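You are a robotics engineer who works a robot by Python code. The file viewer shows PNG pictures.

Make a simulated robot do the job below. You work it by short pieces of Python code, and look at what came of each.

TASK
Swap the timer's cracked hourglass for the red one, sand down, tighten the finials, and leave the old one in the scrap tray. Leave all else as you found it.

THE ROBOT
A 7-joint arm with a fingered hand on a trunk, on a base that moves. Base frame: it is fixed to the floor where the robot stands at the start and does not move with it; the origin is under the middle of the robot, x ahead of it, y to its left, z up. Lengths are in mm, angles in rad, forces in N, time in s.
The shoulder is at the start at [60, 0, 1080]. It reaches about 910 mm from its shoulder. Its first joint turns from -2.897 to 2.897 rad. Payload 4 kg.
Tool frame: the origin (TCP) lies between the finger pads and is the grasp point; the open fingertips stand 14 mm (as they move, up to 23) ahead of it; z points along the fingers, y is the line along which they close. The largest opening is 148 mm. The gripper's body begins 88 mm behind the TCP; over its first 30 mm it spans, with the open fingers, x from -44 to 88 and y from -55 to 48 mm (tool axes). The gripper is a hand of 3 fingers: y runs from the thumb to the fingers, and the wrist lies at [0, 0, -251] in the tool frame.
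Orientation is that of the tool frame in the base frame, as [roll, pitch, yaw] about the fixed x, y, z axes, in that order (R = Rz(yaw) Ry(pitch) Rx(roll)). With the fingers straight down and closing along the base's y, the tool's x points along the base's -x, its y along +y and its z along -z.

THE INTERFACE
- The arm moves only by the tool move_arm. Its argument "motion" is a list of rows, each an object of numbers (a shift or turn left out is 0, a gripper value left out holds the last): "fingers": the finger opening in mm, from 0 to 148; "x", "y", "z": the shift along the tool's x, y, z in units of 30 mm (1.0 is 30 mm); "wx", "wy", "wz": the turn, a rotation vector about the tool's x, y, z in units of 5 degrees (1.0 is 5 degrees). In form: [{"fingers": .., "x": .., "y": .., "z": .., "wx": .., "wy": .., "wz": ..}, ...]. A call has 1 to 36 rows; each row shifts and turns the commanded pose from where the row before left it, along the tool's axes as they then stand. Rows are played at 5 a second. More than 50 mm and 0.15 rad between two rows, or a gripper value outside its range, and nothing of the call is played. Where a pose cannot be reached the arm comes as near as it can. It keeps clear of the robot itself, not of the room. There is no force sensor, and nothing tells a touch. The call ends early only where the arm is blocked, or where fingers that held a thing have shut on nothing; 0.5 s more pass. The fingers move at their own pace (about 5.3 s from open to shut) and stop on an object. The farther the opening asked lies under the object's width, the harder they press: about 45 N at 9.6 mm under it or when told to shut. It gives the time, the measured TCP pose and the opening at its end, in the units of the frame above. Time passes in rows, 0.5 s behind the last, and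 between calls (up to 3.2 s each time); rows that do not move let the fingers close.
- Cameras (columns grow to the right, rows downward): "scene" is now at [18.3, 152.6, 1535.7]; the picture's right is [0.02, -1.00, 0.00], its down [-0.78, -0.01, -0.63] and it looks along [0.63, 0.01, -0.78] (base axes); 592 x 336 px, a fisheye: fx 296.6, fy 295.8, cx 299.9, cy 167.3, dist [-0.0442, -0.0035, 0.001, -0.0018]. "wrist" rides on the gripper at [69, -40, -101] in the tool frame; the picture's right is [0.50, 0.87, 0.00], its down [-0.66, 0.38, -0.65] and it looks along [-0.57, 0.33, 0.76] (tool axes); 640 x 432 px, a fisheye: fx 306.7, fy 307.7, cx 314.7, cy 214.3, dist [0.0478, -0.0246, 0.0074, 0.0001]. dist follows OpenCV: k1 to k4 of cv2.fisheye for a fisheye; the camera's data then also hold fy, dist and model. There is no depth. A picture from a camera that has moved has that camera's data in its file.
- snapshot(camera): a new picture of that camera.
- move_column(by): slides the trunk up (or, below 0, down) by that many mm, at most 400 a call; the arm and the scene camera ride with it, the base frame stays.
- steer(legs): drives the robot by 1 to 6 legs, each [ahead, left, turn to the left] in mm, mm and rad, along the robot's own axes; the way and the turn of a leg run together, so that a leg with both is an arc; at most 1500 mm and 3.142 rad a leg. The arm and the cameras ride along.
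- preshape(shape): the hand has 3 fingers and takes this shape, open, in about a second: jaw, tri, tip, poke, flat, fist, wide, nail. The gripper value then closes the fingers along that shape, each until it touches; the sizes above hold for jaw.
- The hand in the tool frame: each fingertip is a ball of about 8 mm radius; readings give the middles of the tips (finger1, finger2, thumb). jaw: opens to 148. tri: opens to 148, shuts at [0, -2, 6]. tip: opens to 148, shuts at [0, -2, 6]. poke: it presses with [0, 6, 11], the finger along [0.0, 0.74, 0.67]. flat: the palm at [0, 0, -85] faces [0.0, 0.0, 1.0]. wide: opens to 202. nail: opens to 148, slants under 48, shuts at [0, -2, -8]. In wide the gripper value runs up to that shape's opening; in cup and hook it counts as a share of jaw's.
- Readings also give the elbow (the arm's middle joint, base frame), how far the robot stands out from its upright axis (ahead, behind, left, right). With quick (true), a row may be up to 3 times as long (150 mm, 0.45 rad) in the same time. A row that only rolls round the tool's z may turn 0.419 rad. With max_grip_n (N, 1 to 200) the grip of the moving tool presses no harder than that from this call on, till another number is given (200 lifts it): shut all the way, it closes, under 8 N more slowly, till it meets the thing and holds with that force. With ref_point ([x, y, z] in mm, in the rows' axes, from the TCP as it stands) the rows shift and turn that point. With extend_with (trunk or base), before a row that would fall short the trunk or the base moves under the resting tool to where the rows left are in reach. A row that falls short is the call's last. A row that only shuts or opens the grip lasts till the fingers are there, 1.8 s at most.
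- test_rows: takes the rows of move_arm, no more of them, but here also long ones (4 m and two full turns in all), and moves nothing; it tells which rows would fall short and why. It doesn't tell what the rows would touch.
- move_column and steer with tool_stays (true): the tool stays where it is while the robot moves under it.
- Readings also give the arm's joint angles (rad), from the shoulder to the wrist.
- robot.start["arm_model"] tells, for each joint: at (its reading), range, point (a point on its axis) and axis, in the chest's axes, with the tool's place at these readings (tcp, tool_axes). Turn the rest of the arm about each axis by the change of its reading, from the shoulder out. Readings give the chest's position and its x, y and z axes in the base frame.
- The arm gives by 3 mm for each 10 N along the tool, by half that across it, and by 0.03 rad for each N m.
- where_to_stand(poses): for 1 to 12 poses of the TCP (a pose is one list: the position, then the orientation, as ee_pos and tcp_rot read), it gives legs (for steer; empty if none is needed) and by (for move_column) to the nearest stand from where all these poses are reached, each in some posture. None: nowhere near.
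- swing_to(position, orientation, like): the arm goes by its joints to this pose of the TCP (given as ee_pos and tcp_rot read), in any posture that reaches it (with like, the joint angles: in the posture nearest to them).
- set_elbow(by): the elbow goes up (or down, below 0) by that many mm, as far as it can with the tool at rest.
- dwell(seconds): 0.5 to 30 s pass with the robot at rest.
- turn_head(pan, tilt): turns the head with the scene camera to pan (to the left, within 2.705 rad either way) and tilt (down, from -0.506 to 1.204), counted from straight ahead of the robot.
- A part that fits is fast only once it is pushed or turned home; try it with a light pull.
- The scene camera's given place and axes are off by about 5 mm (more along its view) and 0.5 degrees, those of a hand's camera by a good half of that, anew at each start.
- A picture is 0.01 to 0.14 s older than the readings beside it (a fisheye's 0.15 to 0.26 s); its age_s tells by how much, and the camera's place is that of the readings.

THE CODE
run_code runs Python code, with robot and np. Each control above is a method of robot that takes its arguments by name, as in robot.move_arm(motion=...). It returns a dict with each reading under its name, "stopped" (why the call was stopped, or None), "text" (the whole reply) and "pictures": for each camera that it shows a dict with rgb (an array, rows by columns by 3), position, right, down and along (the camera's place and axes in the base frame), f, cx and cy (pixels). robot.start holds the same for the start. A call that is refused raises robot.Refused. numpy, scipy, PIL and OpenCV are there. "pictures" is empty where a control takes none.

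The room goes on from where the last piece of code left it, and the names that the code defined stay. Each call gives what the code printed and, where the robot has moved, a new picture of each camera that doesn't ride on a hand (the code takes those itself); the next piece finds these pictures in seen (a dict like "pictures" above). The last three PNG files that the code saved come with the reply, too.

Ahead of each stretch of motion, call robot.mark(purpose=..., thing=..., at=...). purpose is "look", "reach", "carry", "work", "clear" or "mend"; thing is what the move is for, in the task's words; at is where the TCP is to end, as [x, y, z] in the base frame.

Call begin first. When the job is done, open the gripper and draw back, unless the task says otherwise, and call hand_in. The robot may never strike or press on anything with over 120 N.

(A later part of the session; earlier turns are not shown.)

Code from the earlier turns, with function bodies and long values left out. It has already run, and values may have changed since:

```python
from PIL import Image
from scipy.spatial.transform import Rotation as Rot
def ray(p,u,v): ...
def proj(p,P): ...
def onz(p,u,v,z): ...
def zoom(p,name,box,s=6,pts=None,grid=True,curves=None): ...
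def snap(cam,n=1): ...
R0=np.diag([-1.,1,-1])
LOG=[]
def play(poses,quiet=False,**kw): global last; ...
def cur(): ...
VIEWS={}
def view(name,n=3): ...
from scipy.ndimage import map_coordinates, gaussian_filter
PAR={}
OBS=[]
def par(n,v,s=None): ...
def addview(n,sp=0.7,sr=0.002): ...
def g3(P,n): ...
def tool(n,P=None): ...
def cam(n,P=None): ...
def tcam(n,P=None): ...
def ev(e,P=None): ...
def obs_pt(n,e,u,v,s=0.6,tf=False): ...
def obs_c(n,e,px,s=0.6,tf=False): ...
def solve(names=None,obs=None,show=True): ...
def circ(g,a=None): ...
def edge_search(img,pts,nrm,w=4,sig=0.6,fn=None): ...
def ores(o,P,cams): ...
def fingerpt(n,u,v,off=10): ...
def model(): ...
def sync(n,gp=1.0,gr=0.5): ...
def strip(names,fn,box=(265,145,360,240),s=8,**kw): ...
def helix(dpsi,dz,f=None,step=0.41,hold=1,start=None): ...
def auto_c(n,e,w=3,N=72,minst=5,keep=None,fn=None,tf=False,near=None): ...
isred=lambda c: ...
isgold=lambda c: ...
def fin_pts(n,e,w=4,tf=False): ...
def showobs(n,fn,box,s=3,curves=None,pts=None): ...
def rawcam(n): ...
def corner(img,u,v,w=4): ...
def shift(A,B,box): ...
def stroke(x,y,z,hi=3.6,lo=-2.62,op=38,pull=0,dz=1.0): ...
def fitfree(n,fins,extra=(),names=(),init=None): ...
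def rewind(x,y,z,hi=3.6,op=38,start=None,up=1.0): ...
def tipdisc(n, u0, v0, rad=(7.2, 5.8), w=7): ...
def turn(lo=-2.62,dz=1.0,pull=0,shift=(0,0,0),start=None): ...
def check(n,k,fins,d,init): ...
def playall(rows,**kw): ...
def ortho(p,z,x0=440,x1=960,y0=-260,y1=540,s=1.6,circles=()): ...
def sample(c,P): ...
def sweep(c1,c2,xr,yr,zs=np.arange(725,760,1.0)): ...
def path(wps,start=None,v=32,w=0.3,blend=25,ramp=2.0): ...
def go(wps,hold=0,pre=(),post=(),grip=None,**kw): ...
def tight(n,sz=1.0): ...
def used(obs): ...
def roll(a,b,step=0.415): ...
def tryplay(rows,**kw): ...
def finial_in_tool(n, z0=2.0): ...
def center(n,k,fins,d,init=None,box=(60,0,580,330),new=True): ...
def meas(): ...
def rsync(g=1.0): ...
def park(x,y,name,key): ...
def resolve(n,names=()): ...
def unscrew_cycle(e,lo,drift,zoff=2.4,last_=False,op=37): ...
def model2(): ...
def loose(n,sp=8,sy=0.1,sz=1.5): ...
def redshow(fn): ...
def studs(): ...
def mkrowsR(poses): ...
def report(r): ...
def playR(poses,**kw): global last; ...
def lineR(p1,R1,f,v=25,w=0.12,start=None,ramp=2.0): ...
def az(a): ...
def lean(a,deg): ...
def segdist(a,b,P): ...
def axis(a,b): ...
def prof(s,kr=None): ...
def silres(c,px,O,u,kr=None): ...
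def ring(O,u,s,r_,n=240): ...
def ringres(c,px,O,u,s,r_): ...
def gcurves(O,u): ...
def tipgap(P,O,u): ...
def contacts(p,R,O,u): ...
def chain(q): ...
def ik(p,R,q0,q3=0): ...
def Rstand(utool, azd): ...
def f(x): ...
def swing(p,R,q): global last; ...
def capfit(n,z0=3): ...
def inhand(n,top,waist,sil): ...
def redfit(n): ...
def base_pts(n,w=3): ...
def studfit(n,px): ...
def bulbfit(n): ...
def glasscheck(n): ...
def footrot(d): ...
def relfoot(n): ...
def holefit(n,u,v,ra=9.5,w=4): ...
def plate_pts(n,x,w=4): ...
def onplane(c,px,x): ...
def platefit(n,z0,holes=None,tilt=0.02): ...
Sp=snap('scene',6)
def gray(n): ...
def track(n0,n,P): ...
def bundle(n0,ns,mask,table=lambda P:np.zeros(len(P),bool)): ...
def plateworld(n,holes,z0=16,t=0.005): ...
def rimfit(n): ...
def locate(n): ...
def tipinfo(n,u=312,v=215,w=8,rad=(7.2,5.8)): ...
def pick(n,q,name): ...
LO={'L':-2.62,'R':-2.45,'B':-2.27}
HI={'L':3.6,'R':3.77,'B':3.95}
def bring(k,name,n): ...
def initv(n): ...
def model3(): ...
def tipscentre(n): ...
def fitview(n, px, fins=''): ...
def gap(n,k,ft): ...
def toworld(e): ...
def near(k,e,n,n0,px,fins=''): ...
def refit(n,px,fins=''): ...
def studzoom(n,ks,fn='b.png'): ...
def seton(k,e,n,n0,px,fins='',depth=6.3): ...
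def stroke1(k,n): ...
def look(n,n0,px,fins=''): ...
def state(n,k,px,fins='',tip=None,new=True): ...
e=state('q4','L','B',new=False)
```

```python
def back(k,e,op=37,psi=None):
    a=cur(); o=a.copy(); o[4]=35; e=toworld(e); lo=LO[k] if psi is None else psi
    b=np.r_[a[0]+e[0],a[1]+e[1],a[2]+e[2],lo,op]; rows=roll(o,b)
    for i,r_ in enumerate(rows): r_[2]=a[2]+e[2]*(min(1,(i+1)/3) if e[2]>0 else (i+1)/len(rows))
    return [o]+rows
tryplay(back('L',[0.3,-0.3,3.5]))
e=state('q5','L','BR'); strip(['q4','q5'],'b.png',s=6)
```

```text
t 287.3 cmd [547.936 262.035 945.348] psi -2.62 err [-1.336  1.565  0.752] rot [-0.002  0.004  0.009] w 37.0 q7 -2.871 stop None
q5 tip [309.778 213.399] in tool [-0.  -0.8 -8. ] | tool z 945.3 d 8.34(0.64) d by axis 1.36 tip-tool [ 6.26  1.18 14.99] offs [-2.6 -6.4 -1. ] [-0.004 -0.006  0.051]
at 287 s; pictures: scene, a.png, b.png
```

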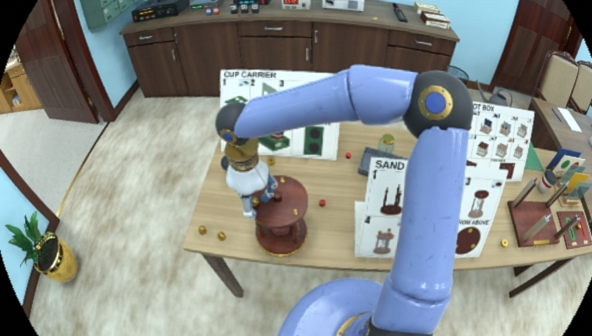

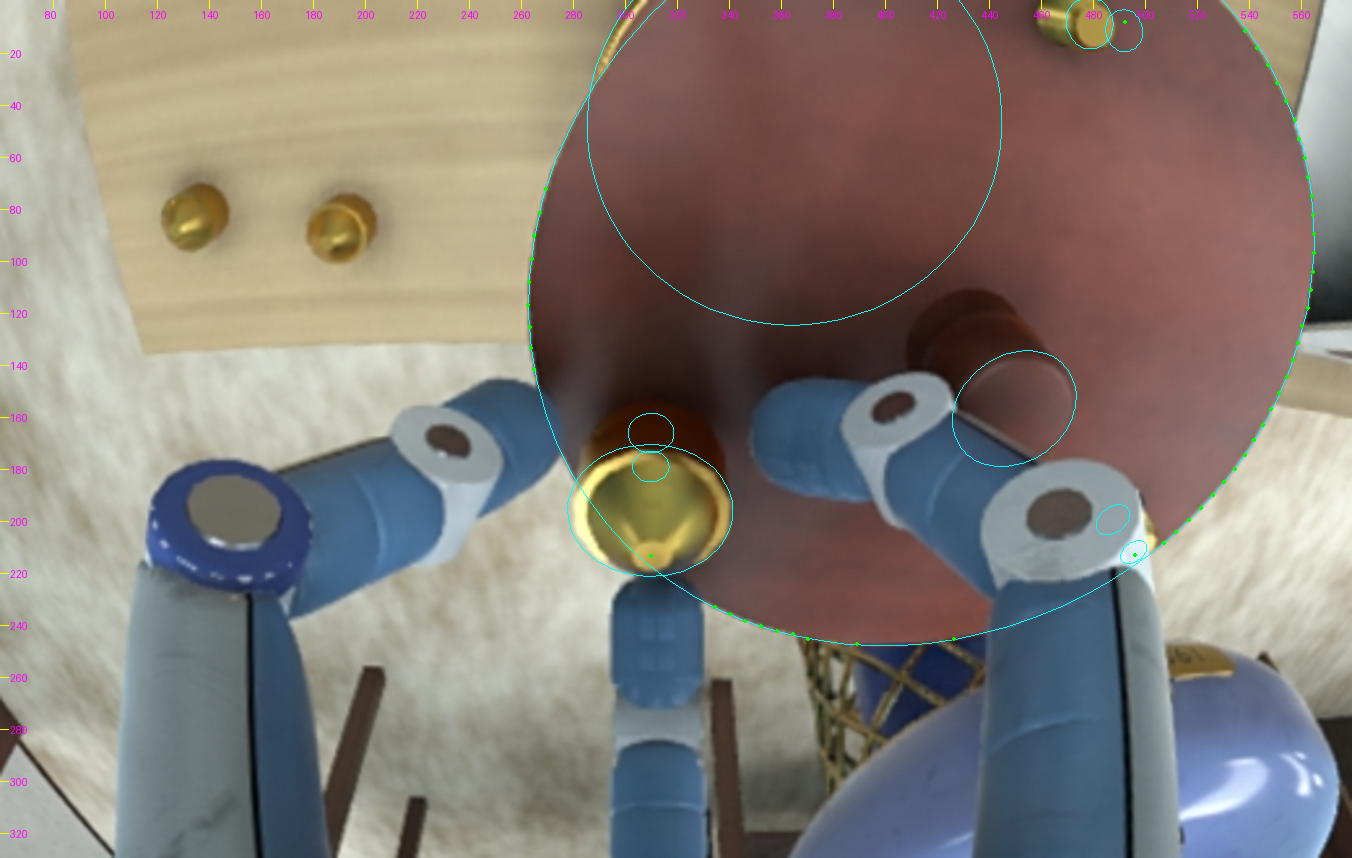

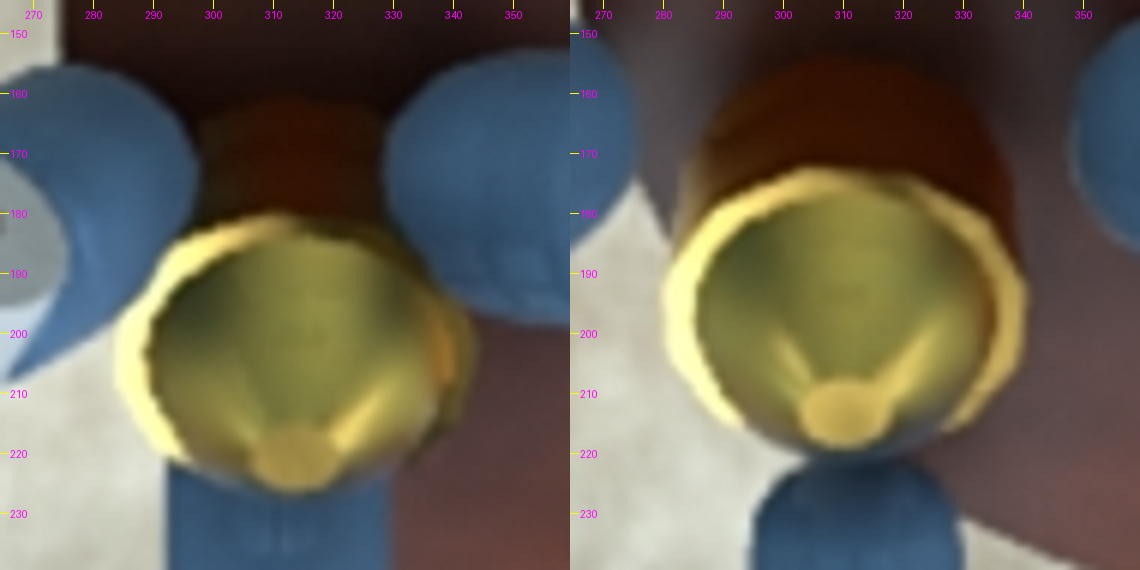

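```python
import io,contextlib
def state(n,k,px,fins='',tip=None,new=True,d0=(3,5)):
    if new: view(n)
    addview(n); v=VIEWS[n]
    if tip is None:
        q,b=finial_in_tool(n,0.0); m=proj(tcam(n),[b[1],b[2],-9.6])[0]; tip=tipdisc(n,*m,(7.2,5.8),2.5)
    o,d=ray(tcam(n),*tip); s=-((o[:2]-[.4,0])@d[:2])/(d[:2]@d[:2]); t=o+s*d; F=v['tp']+v['tR']@t
    PAR[n+'.p0']=PAR[k+'x']-F[0];PAR[n+'.p1']=PAR[k+'y']-F[1]
    im=v['rgb'].astype(float); red=((im[...,0]>1.17*im[...,1])&(im[...,1]<1.22*im[...,2]+4)).astype(float); sc=[]; ys=np.arange(-.4,.4,.005)
    for y in ys:
        PAR[n+'.r2']=y; c=cam(n); f=lambda e:map_coordinates(red,proj(c,circ(ev(e)))[:,::-1].T,order=1).sum(); sc.append(f('Px,Py,zt,rp-2')-f('Px,Py,zt,rp+2'))
    PAR[n+'.r2']=ys[np.argmax(gaussian_filter(np.array(sc),4))]
    par('dd',*d0); ex=[('%sx,%sy,zf+dd'%(k,k),*tip)]
    with contextlib.redirect_stdout(io.StringIO()):
        fitfree(n,'',ex,['dd'])
        # turn the view about the plate's middle till the other studs / finials lie on brass
        gold=gaussian_filter(np.clip((im[...,1]-im[...,2])/(im[...,1]+10),0,.3),.7); c=cam(n); P=ev('Px,Py,0'); Q=[]
        for j in 'LRB':
            if j==k: continue
            if j in fins: Q+=[circ(ev('%sx,%sy,zs,%f'%(j,j,r_))) for r_ in (9,12)]
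            elif j in px: Q+=[circ(ev('%sx,%sy,%s,3.4'%(j,j,z))) for z in ('zt','zu')]
        Q=np.concatenate(Q); ys=np.arange(-.2,.2,.004); sc=[map_coordinates(gold,proj(c,Rot.from_rotvec([0,0,y]).apply(Q-P)+P)[:,::-1].T,order=1,mode='nearest').mean() for y in ys]; y=ys[np.argmax(gaussian_filter(np.array(sc),2))]
        p=Rot.from_rotvec([0,0,-y]).apply(tool(n)[0]-P)+P; PAR[n+'.p0'],PAR[n+'.p1']=(p-v['tp'])[:2]; PAR[n+'.r2']-=y
        for j in px:
            uv=proj(cam(n),circ(ev('%sx,%sy,zu,3'%(j,j)))); m=uv[:-1].mean(0)
            if m[1]>4: ex.append(('%sx,%sy,zu'%(j,j),*tipdisc(n,*m,rad=np.ptp(uv,axis=0)/2,w=3.5)))
        fitfree(n,fins,ex,['dd'])
    for o in OBS:
        if o['n']==n and o['k']=='pt': o['s']=0.3
        if o['n']==n and o['e']=='Px,Py,zt,rp': o['e']='Px+pdx,Py+pdy,zt,rp'
    tight(n,2); sd=resolve(n,['dd']); p,R=tool(n); e=ev('%sx,%sy,zf+dd'%(k,k))-p
    print(n,'tip',np.round(tip,1),'in tool',t.round(1),'| tool z %.1f'%p[2],'d %.2f(%.2f)'%(PAR['dd'],sd['dd']),'d by axis %.2f'%(p[2]-t[2]-PAR['zf']),'tip-tool',e.round(2),'offs',g3(PAR,n+'.p').round(1),g3(PAR,n+'.r'))
    showobs(n,'a.png',(60,0,580,330),2.2,model3()+[circ(ev('%sx,%sy,zs+dd,rf'%(k,k)))]+[circ(ev('%sx,%sy,zs,rf'%(j,j))) for j in fins]); return e
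e=state('q5','L','B',new=False)
```

```text
q5 tip [309.8 213.4] in tool [-0.  -0.8 -8. ] | tool z 946.3 d 4.12(0.50) d by axis 2.35 tip-tool [1.91 0.17 9.78] offs [ 1.7 -5.4 -0. ] [ 0.006 -0.001 -0.017]
at 287 s; pictures: a.png
```

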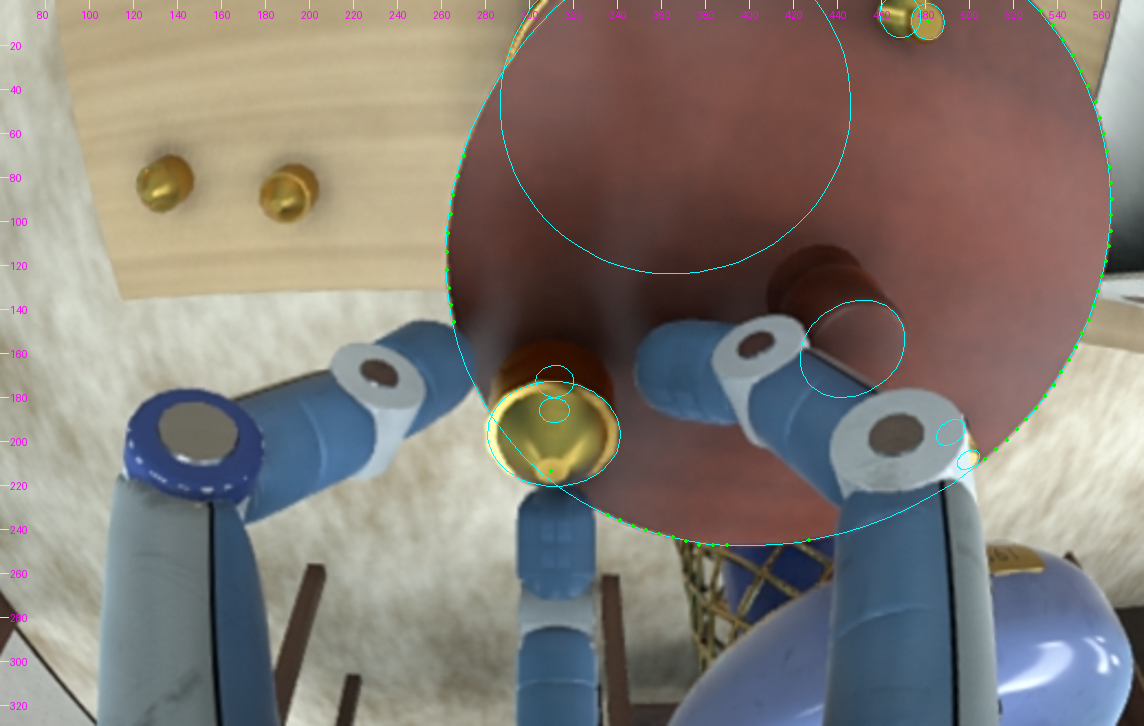

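```python
def fwd(k,e,dpsi=None,zoff=8.0,drift=(0,0,0),gain=0.85):
    a=cur(); w=toworld(e); sh=np.array([w[0]*gain,w[1]*gain,np.clip(e[2]-zoff,-3,2.5)]); rows=[]
    if np.linalg.norm(sh)>0.8: a[:3]+=sh; rows.append(a.copy())
    g=a.copy(); g[4]=0; dp=HI[k]-a[3] if dpsi is None else dpsi; b=g+np.r_[(np.array(drift)+[0,0,-1.0])*dp/6.28,dp,0]
    return rows+[g]+roll(g,b)
tryplay(fwd('L',e+[0,.5,0],drift=(-0.8,-0.5,0)),max_grip_n=12)
e=state('q6','L','B'); strip(['q5','q6'],'b.png',s=6)
```

```text
t 292.1 cmd [548.787 262.052 946.137] psi 3.60 err [-0.987  0.648 -1.137] rot [-0.001  0.002 -0.002] w 21.3 q7 2.655 stop None
q6 tip [310.2 214.4] in tool [ 0.  -0.7 -8.6] | tool z 945.1 d 2.18(0.67) d by axis 1.76 tip-tool [ 0.78 -0.31  9.04] offs [ 1.5 -4.5 -0.1] [0.01  0.001 0.034]
at 292 s; pictures: scene, a.png, b.png
```

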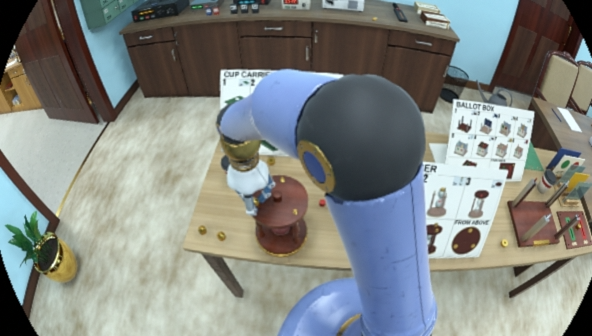

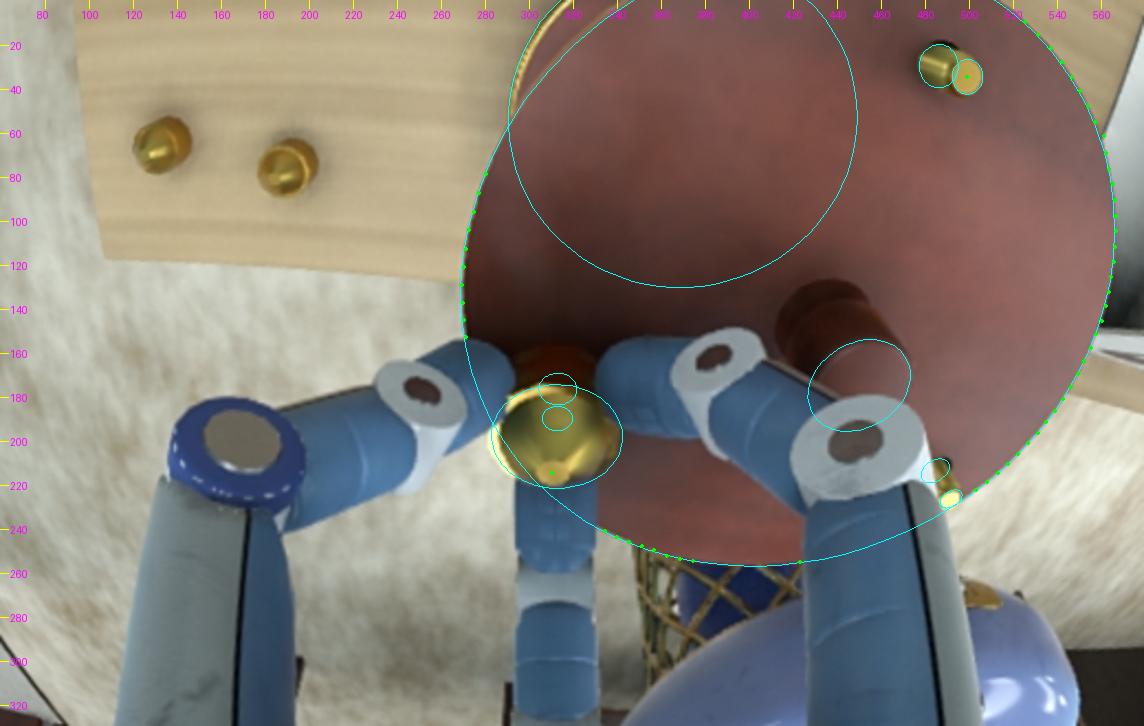

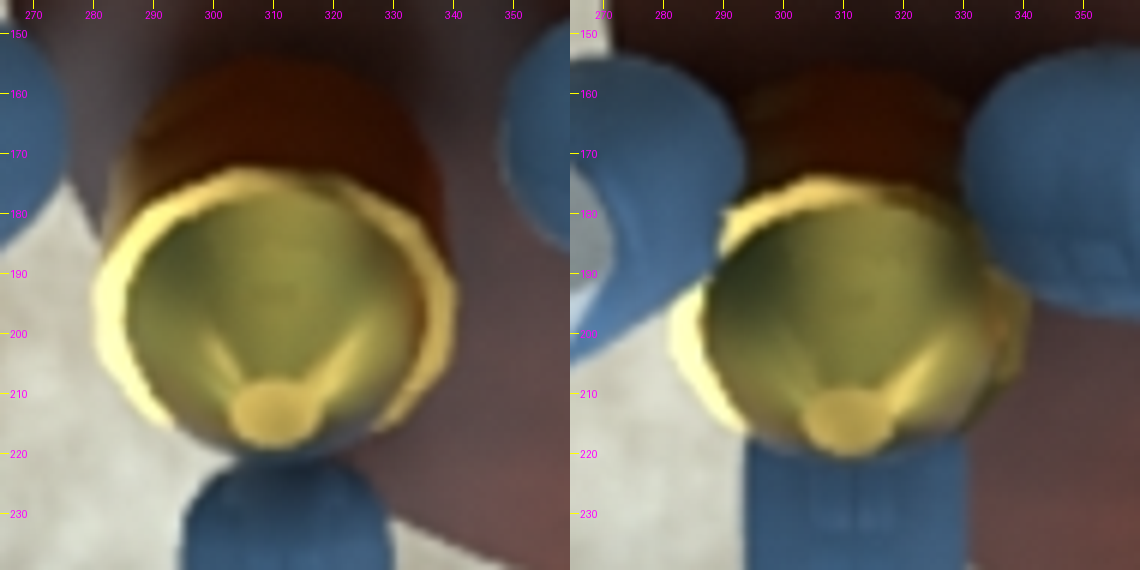

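```python
e=state('q6b','L','BR')
keepP=dict(PAR); pd=(PAR['pdx'],PAR['pdy']); PAR['pdx']=PAR['pdy']=0
def psi_of(n): R=R0.T@VIEWS[n]['cR']; return np.arctan2(R[1,0],R[0,0])
for n in ['a4','a4b','b0','b1','b2','b3','c0','c1','c2a','c2','c3','d0','d1','d2']:
    print('psi %.2f q7 %.2f r %.1f'%(psi_of(n),VIEWS[n]['q'][6],tipscentre(n)[0][2]),end=' ')
    try: state(n,'L','','RB',new=False)
    except Exception as ex: print(n,'fail',str(ex)[:40])
PAR['pdx'],PAR['pdy']=pd
for c_,r_ in LOG[:32]: print(r_['clock'],c_['p'].round(1),round(c_['psi'],2),c_['f'],r_['width'],np.array(r_['ee_pos'])[2])
e=state('q6b','L','BR',new=False)
```

```text
q6b tip [310.5 214.4] in tool [ 0.1 -0.6 -8.6] | tool z 945.2 d 2.68(0.45) d by axis 1.87 tip-tool [ 1.07 -0.02  9.42] offs [ 1.2 -4.8  0.1] [ 0.013 -0.     0.039]
psi -2.58 q7 2.90 r 26.8 a4 tip [312.4 209.9] in tool [ 0.4  0.1 -5.9] | tool z 947.7 d -0.27(0.37) d by axis 1.62 tip-tool [-1.28 -0.21  3.97] offs [0.4 0.6 0.7] [-0.  0. -0.]
psi -2.58 q7 2.90 r 26.8 a4b tip [312.4 209.9] in tool [ 0.4  0.1 -5.9] | tool z 947.7 d -0.27(0.37) d by axis 1.61 tip-tool [-1.28 -0.21  3.97] offs [0.4 0.6 0.7] [-0. -0. -0.]
psi -2.58 q7 2.90 r 17.5 b0 tip [310.7 216.5] in tool [ 0.1 -0.5 -9.9] | tool z 943.4 d -0.29(0.33) d by axis 1.26 tip-tool [-0.97  0.51  8.31] offs [ 0.  -0.2 -0.4] [-0.001  0.    -0.011]
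psi -2.98 q7 2.53 r 17.7 b1 tip [309.2 215.7] in tool [-0.2 -1.  -9.4] | tool z 943.9 d -0.11(0.49) d by axis 1.34 tip-tool [-1.17  0.64  7.96] offs [ 0.5 -0.7  0.2] [ 0.     0.001 -0.013]
psi 0.55 q7 0.10 r 17.1 b2 tip [306.2 225.1] in tool [ -0.6  -2.  -14.9] | tool z 945.0 d 8.58(0.46) d by axis 7.95 tip-tool [-1.07 -1.7  15.55] offs [ 1.4  0.5 -0.4] [-0.004  0.002 -0.034]
psi -2.45 q7 -2.53 r 17.3 b3 tip [306.7 214.5] in tool [-0.6 -1.9 -8.7] | tool z 945.3 d 1.14(0.32) d by axis 2.04 tip-tool [-0.05  1.92  7.85] offs [-2.3 -2.3 -1.1] [ 0.    -0.001  0.021]
psi -2.68 q7 2.80 r 19.6 c0 tip [309.1 215.1] in tool [-0.2 -1.  -9. ] | tool z 945.3 d 0.79(0.39) d by axis 2.32 tip-tool [-1.05  0.83  7.52] offs [-2.2 -2.5 -0.5] [ 0.    -0.001  0.026]
psi -2.60 q7 -2.66 r 17.7 c1 tip [307.  212.7] in tool [-0.6 -1.8 -7.6] | tool z 946.4 d 1.82(0.36) d by axis 2.08 tip-tool [0.18 1.91 7.38] offs [-3.1 -3.8 -0.3] [ 0.    -0.     0.038]
psi -2.68 q7 2.81 r 26.8 c2a tip [305.8 215.6] in tool [-0.7 -2.2 -9.4] | tool z 945.6 d 1.88(0.41) d by axis 3.04 tip-tool [-0.8   2.21  8.25] offs [-2.9 -4.9 -0.5] [-0.    -0.001  0.035]
psi -2.62 q7 -2.69 r 17.1 c2 tip [302.4 216.5] in tool [ -1.3  -3.4 -10.1] | tool z 946.6 d 3.37(0.36) d by axis 4.69 tip-tool [-0.68  3.7   8.79] offs [-1.7 -5.9 -0.4] [-0.002 -0.002  0.032]
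psi -2.62 q7 -2.67 r 17.6 c3 tip [305.8 213.5] in tool [-0.8 -2.2 -8.2] | tool z 949.0 d 3.89(0.41) d by axis 5.21 tip-tool [-0.72  2.52  6.87] offs [-1.6 -4.5 -1.9] [-0.007  0.     0.025]
psi -2.68 q7 2.81 r 27.7 d0 tip [304.5 214.8] in tool [-1.  -2.7 -9. ] | tool z 947.3 d 2.99(0.40) d by axis 4.32 tip-tool [-0.9   2.79  7.67] offs [-0.6 -8.1 -0.3] [ 0.    -0.001  0.027]
psi -2.62 q7 -2.67 r 17.7 d1 tip [309.8 214.6] in tool [-0.  -0.8 -8.7] | tool z 948.3 d 4.31(0.36) d by axis 5.02 tip-tool [-0.26  0.77  8.04] offs [-0.8 -8.2 -0.8] [-0.    -0.     0.028]
psi -2.62 q7 -2.67 r 16.9 d2 tip [310.  215.4] in tool [ 0.  -0.7 -9.2] | tool z 952.0 d 8.53(0.38) d by axis 9.24 tip-tool [-0.26  0.81  8.51] offs [-0.9 -8.2 -0.2] [-0.002  0.     0.027]
4.0 [ 470.  270. 1050.] 1.3 110.0 105.3 1051.3
6.0 [ 535.  262. 1015.] 2.45 70.0 69.8 1014.2
8.0 [550. 256. 985.] 3.55 48.0 48.9 983.2
9.5 [551.7 257.8 946. ] 3.7 38.0 37.5 947.5
10.6 [551.1 257.7 945. ] 3.7 0.0 28.8 943.3
11.7 [551.1 257.7 945. ] 3.3 0.0 28.3 943.8
13.6 [551.1 257.7 946. ] 0.55 0.0 28.8 945.6
15.8 [551.1 257.7 949.6] -2.45 0.0 28.7 945.8
20.5 [552.2 259.3 945.7] 3.6 34.0 32.9 946.2
24.7 [552.2 259.3 948.7] -2.6 0.0 27.8 947.2
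29.4 [552.3 259.8 946.7] 3.6 38.0 37.8 946.6
34.2 [552.3 259.8 949.7] -2.62 0.0 22.0 946.5
35.3 [552.3 260.6 954.7] -2.62 0.0 21.1 951.5
40.5 [551.2 262.6 947.7] 3.6 38.0 39.8 947.9
45.6 [550.3 265.2 951.7] -2.62 0.0 22.4 948.6
55.3 [550.2 265.4 952.7] -2.62 0.0 21.4 951.3
59.2 [615. 408. 778.] 0.7 0.0 21.1 777.5
60.7 [615.  408.  755.3] 0.7 0.0 21.6 757.2
62.0 [615.  408.  755.3] 0.7 39.0 39.9 756.8
65.4 [535.  169.3 972. ] 3.77 38.0 39.9 973.0
66.4 [534.6 167.2 946. ] 3.77 35.0 34.6 946.6
71.5 [534.9 166.8 944.5] -2.45 0.0 19.9 945.3
76.4 [534.9 166.8 945.3] 3.77 37.0 37.9 945.4
85.0 [534.8 163.6 945.6] 3.77 37.0 36.9 946.2
93.9 [533.9 163.7 946.9] 3.77 37.0 36.6 949.6
102.9 [533.5 164.  946.4] 3.77 37.0 36.7 949.8
108.1 [531.7 166.9 950.8] -2.5 0.0 19.0 955.6
112.3 [560. 452. 775.] 0.7 0.0 19.1 773.9
113.5 [560. 452. 754.] 0.7 0.0 19.1 757.5
114.8 [560. 452. 754.] 0.7 38.0 36.9 755.8
118.3 [623.4 199.  970. ] 3.8 37.0 36.5 971.5
119.5 [626.6 199.2 943.5] 3.95 33.0 33.2 944.4
q6b tip [310.5 214.4] in tool [ 0.1 -0.6 -8.6] | tool z 945.2 d 2.68(0.45) d by axis 1.87 tip-tool [ 1.07 -0.02  9.42] offs [ 1.2 -4.8  0.1] [ 0.013 -0.     0.039]
at 292 s; pictures: a.png
```

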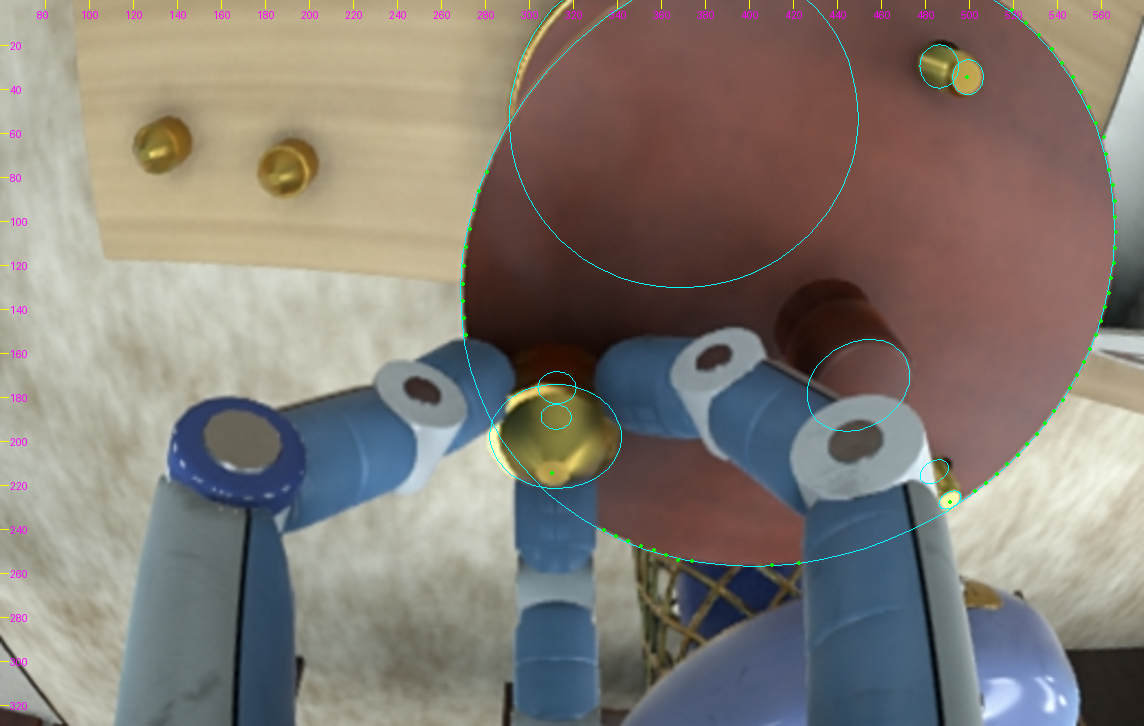

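```python
Sq=snap('scene',6)
for b in [(256,240,312,258),(195,224,230,242)]: print(shift(Sp,Sq,b))
M=Image.new('RGB',(1440,900))
for i,v in enumerate([Sp,Sq]): M.paste(zoom(v,'tmp.jpg',(240,160,320,260),9),(720*i,0))
M.save('a.png')
M=Image.new('RGB',(1600,560))
for i,n in enumerate(['q2','q3','q5','q6b']): M.paste(zoom(cam(n),'tmp.jpg',(280,0,330,70),8,curves=model3()),(400*i,0))
M.save('b.png')
for n in ['q1','q2','q3','q4','q5','q6b']:
    im=VIEWS[n]['rgb'].astype(float); g=np.clip(((im[...,1]-im[...,2])/(im[...,1]+10)-.27)/.1,0,1); o=[]
    for u0,u1 in ((115,168),(168,225)):
        w=g[35:110,u0:u1]; V,U=np.mgrid[35:110,u0:u1]; o.append(onz(cam(n),(w*U).sum()/w.sum(),(w*V).sum()/w.sum(),750)[:2])
    print(n,o)
```

```text
(array([-0.05, -0.23]), 0.964)
(array([0.17, 0.28]), 0.949)
q1 [array([555.581, 445.676]), array([542.154, 381.583])]
q2 [array([557.104, 445.584]), array([543.24 , 381.689])]
q3 [array([555.505, 445.322]), array([542.243, 381.254])]
q4 [array([552.134, 446.518]), array([539.72 , 381.951])]
q5 [array([555.683, 447.217]), array([542.1  , 382.798])]
q6b [array([555.483, 446.93 ]), array([541.952, 382.652])]
at 292 s; pictures: a.png, b.png
```

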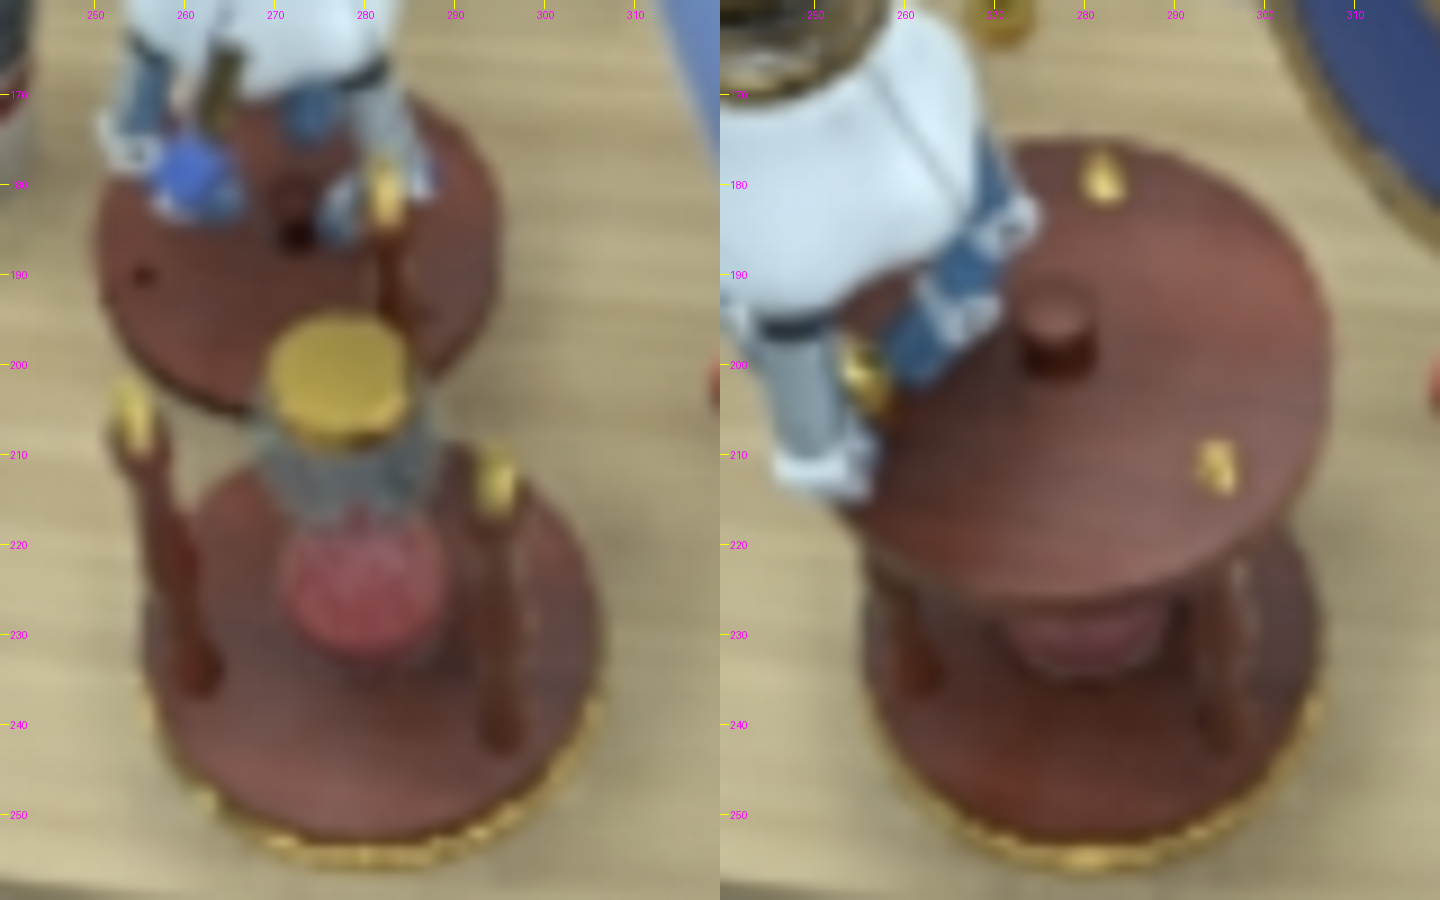

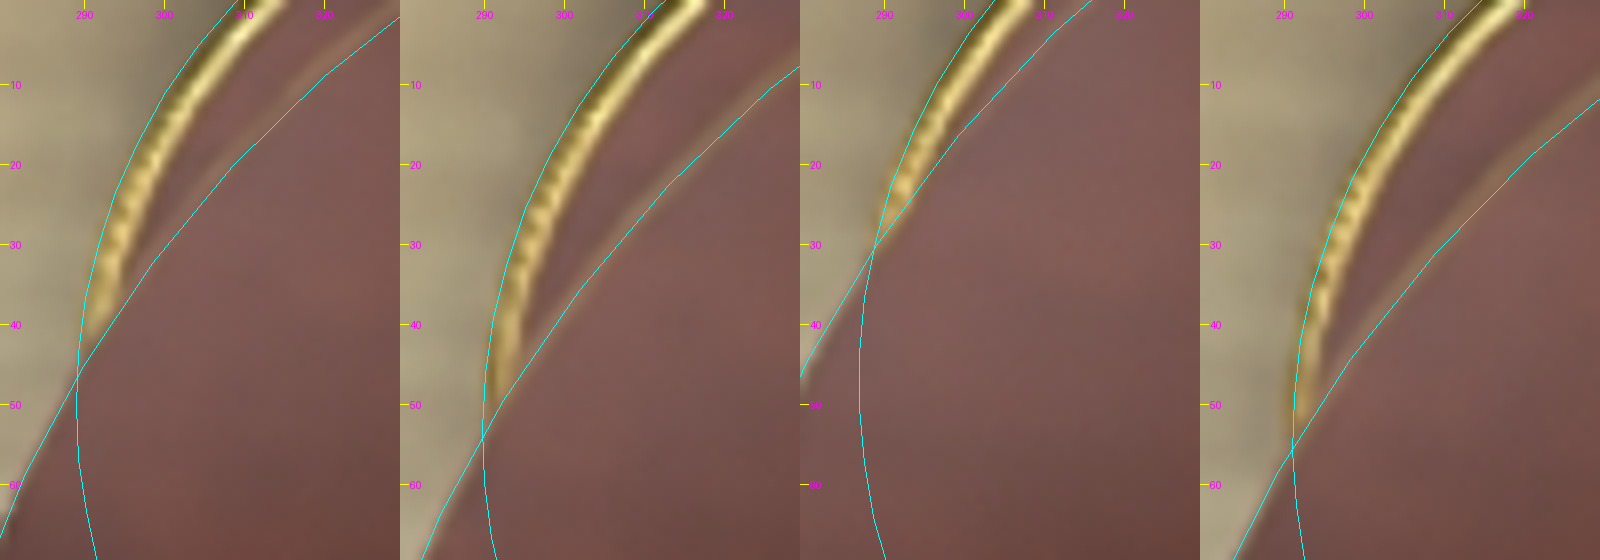

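```python
def cycle(k,sh,drift=(0,0,0),dpsi=None,grip=12):
    rows=back(k,sh); g=rows[-1].copy(); g[4]=0; dp=HI[k]-g[3] if dpsi is None else dpsi
    if tool_z[0]+sh[2]<947:   # keep the knuckles over the knob while winding back
        up=min(3,947.3-tool_z[0]-sh[2])
        for i,r_ in enumerate(rows[1:]): r_[2]+=up*min(1,(i+1)/2,(len(rows)-2-i)/2)
    b=g+np.r_[(np.array(drift)+[0,0,-1.0])*dp/6.28,dp,0]
    return tryplay(rows+[g]+roll(g,b),max_grip_n=grip)
tool_z=[945.2]
cycle('L',[1.0,0.5,1.0],(-0.3,-0.3,0),grip=10)
```

```text
t 301.2 cmd [549.506 262.22  946.147] psi 3.60 err [ 0.594  1.88  -0.547] rot [ 0.001  0.005 -0.012] w 20.4 q7 2.651 stop None
at 301 s; pictures: scene
```

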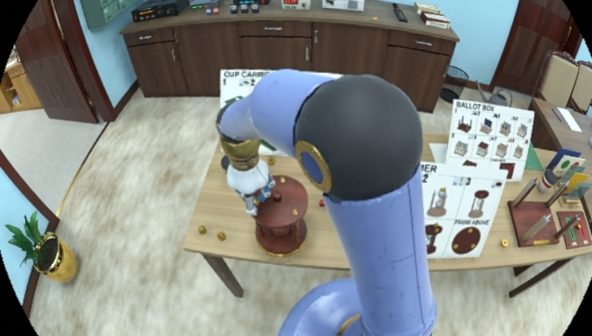

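```python
e=state('q7','L','BR'); strip(['q6b','q7'],'b.png',s=6)
def worldcheck(n):
    im=VIEWS[n]['rgb'].astype(float); g=np.clip(((im[...,1]-im[...,2])/(im[...,1]+10)-.27)/.1,0,1); o=[]
    for P in ([555.5,446,750],[542,382,750]):
        u,v=proj(cam(n),P)[0].astype(int); V,U=np.mgrid[max(v-24,0):v+24,max(u-24,0):min(u+24,640)]; w=g[V,U]; o.append(onz(cam(n),(w*U).sum()/w.sum(),(w*V).sum()/w.sum(),750)[:2]-P[:2])
    print(n,o)
worldcheck('q7')
```

```text
q7 tip [310.4 214.6] in tool [ 0.1 -0.6 -8.7] | tool z 944.7 d 1.21(0.48) d by axis 1.45 tip-tool [0.14 0.14 8.48] offs [ 0.3 -5.9 -0.9] [ 0.007 -0.     0.121]
q7 [array([-2.623, -1.125]), array([-1.972, -1.195])]
at 301 s; pictures: a.png, b.png
```

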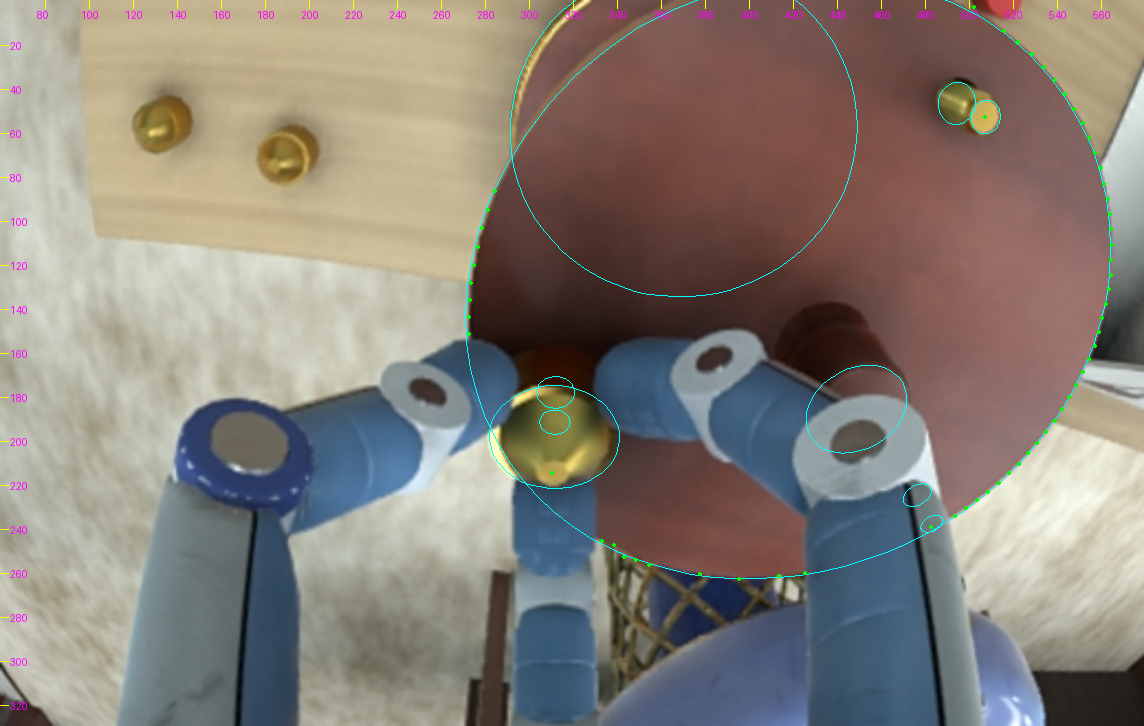

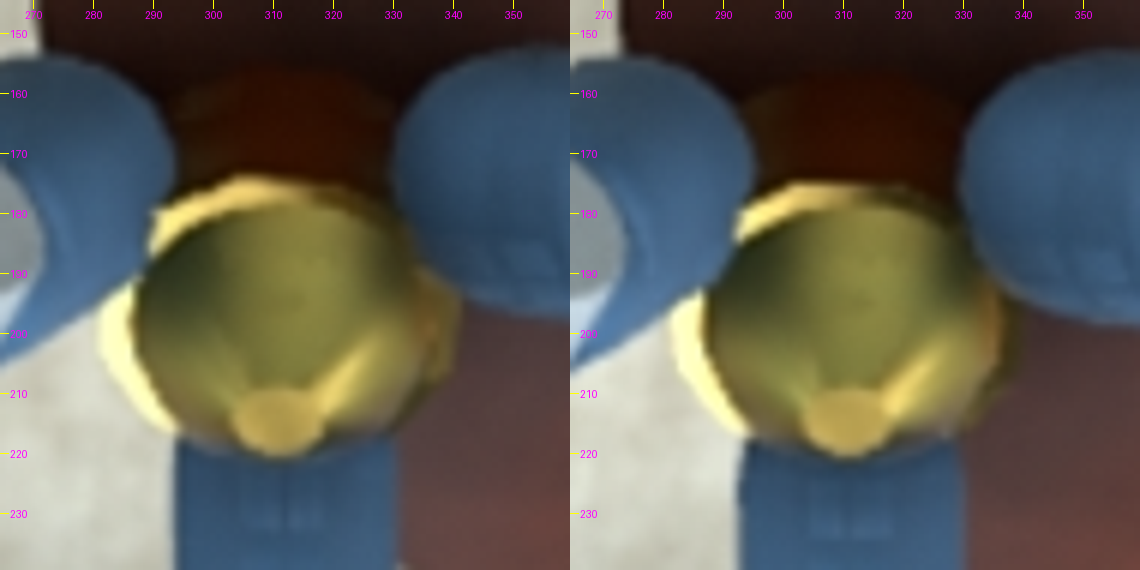

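```python
def cycle(k,sh,drift=(0,0,0),dpsi=None,grip=12,tz=945,psi=None):
    rows=back(k,sh,psi=psi); g=rows[-1].copy(); g[4]=0; dp=HI[k]-g[3] if dpsi is None else dpsi
    if tz+sh[2]<947:   # keep the knuckles over the knob while winding back
        up=min(3.5,947.3-tz-sh[2])
        for i,r_ in enumerate(rows[1:]): r_[2]+=up*min(1,(i+1)/2,(len(rows)-2-i)/2)
    b=g+np.r_[(np.array(drift)+[0,0,-1.0])*dp/6.28,dp,0]; m=b.copy(); m[3]-=0.1
    return tryplay(rows+[g]+roll(g,m)+[b],max_grip_n=grip)
cycle('L',[0.3,0.3,0.5],(-0.3,-0.3,0),grip=8,tz=944.7)
e=state('q8','L','BR',d0=(1,3)); strip(['q7','q8'],'b.png',s=6); worldcheck('q8')
```

```text
t 310.3 cmd [549.519 262.212 945.656] psi 3.60 err [-1.419 -0.712 -1.456] rot [ 0.003  0.001 -0.005] w 22.5 q7 2.644 stop None
q8 tip [307.7 212.8] in tool [-0.4 -1.6 -7.7] | tool z 944.1 d 0.43(0.43) d by axis -0.13 tip-tool [0.72 1.33 8.27] offs [ 1.  -5.6 -0.2] [ 0.005 -0.     0.064]
q8 [array([-2.636,  0.436]), array([-1.999, -0.066])]
at 310 s; pictures: scene, a.png, b.png
```

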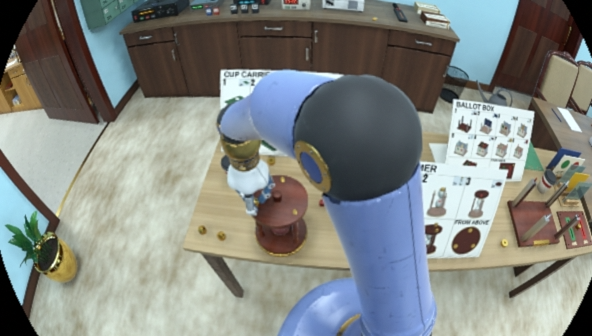

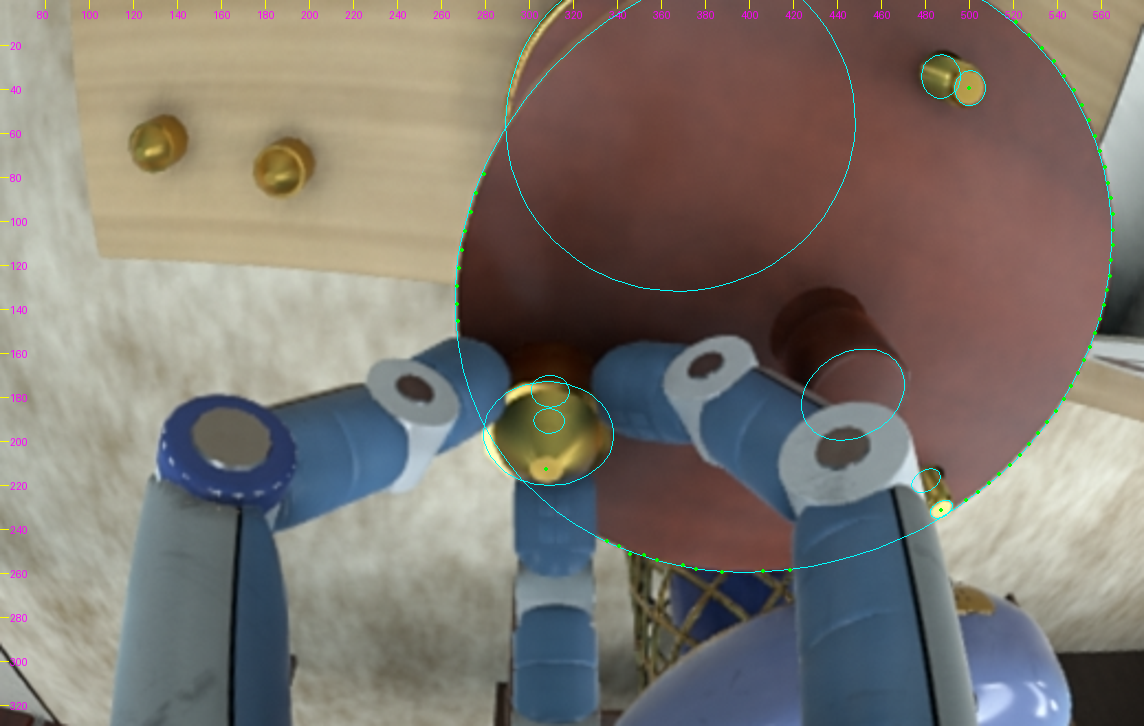

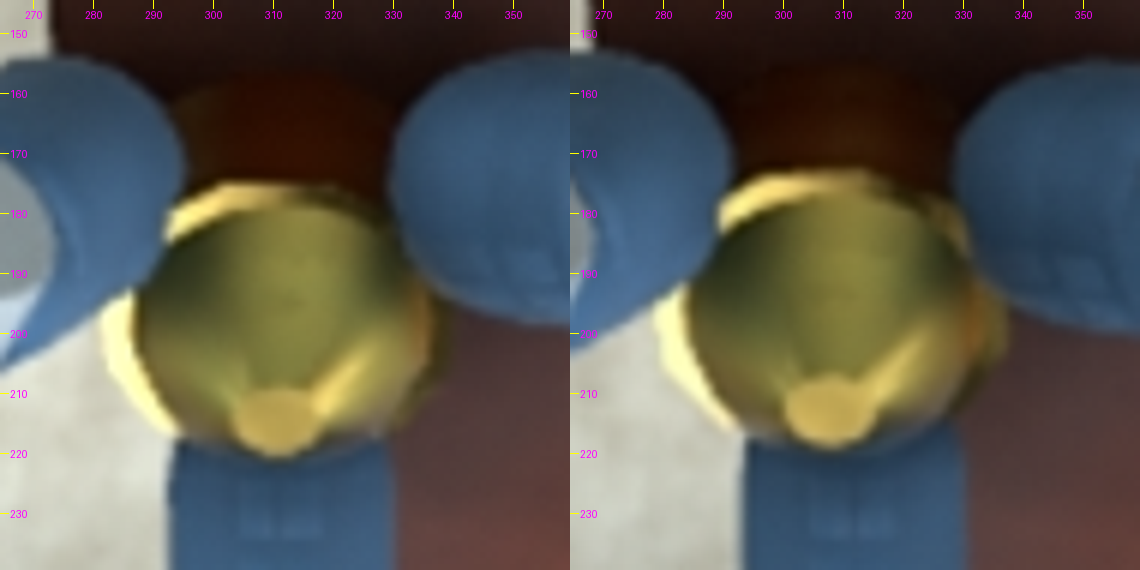

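```python
def phase(n,tip=None,show=None):
    c=tcam(n)
    if tip is None:
        q,b=finial_in_tool(n,0.0); m=proj(c,[b[1],b[2],-9.6])[0]; tip=tipdisc(n,*m,(7.2,5.8),2.5)
    o,d=ray(c,*tip); s=-((o[:2]-[.4,0])@d[:2])/(d[:2]@d[:2]); t=o+s*d+[0,0,9.6]
    im=gaussian_filter(np.sqrt(c['rgb'].astype(float)),(.4,.4,0)); a=np.radians(np.arange(0,360,2.)); da=np.abs((np.degrees(a)+30+180)%360-180); a=a[(da<42)|((da>80)&(da<140))]
    def ring(x,ph,dr):
        r=(x[2]+dr)/np.cos((a-ph)%(np.pi/6)-np.pi/12); return proj(c,np.c_[t[0]+x[0]+r*np.cos(a),t[1]+x[1]+r*np.sin(a),0*a+t[2]])
    col=lambda P:np.stack([map_coordinates(im[...,k],[P[:,1],P[:,0]],order=1) for k in range(3)],1)
    sc=lambda x,ph:-np.linalg.norm(col(ring(x,ph,-.25))-col(ring(x,ph,.25)),axis=1).mean()+(max(0,abs(x[2]-12.25)-.3))*5
    from scipy.optimize import minimize
    ph=np.radians(np.arange(0,30,2.5)); R_=[minimize(sc,[0,0,12.25],args=(p,),method='Nelder-Mead',options=dict(xatol=.01,fatol=1e-4,initial_simplex=[[0,0,12.25],[.3,0,12.25],[0,.3,12.25],[0,0,12.45]])) for p in ph]
    S=-np.array([r.fun for r in R_]); z=(S*np.exp(12j*ph)).mean()/S.mean(); return round(np.degrees(np.angle(z))/12%30,1),round(abs(z),3)
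for n in ['q0g','q1','q2','q3','q4','q5','q6','q6b','q7','q8','a4','b0','b1','b3','c0','c1','c2a','c2','c3','d0','d1','d2']: print(n,phase(n),end='; ')
```

```text
q0g (np.float64(24.5), np.float64(0.025)); q1 (np.float64(26.3), np.float64(0.027)); q2 (np.float64(23.9), np.float64(0.019)); q3 (np.float64(23.7), np.float64(0.022)); q4 (np.float64(22.3), np.float64(0.022)); q5 (np.float64(18.1), np.float64(0.031)); q6 (np.float64(20.3), np.float64(0.025)); q6b (np.float64(20.4), np.float64(0.026)); q7 (np.float64(12.7), np.float64(0.024)); q8 (np.float64(6.6), np.float64(0.027)); a4 (np.float64(5.9), np.float64(0.041)); b0 (np.float64(8.1), np.float64(0.004)); b1 (np.float64(11.2), np.float64(0.02)); b3 (np.float64(8.4), np.float64(0.019)); c0 (np.float64(11.3), np.float64(0.026)); c1 (np.float64(12.2), np.float64(0.016)); c2a (np.float64(18.7), np.float64(0.028)); c2 (np.float64(19.0), np.float64(0.04)); c3 (np.float64(19.9), np.float64(0.022)); d0 (np.float64(26.1), np.float64(0.027)); d1 (np.float64(22.9), np.float64(0.017)); d2 (np.float64(26.1), np.float64(0.025));
at 310 s; pictures: none, as the robot has not moved
```

```python
cycle('L',[0.4,1.2,0.0],(-0.3,-0.3,0),dpsi=1.31,grip=8,tz=944.1)
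def quickview(n,n0=None):
    view(n);addview(n); initv(n); print(n,'phase',phase(n))
    a=zoom(cam(n),'tmp.jpg',(60,0,580,330),1.6,curves=model3()); b=zoom(tcam(n),'tmp.jpg',(268,145,356,233),6)
    M=Image.new('RGB',(a.width+b.width,528)); M.paste(a,(0,0)); M.paste(b,(a.width,0)); M.save('a.png')
quickview('q9')
```

```text
t 316.9 cmd [549.899 263.334 945.448] psi -1.31 err [ 0.801  1.766 -1.448] rot [ 0.002  0.002 -0.   ] w 20.4 q7 -1.782 stop None
q9 phase (np.float64(19.3), np.float64(0.027))
at 317 s; pictures: scene, a.png
```

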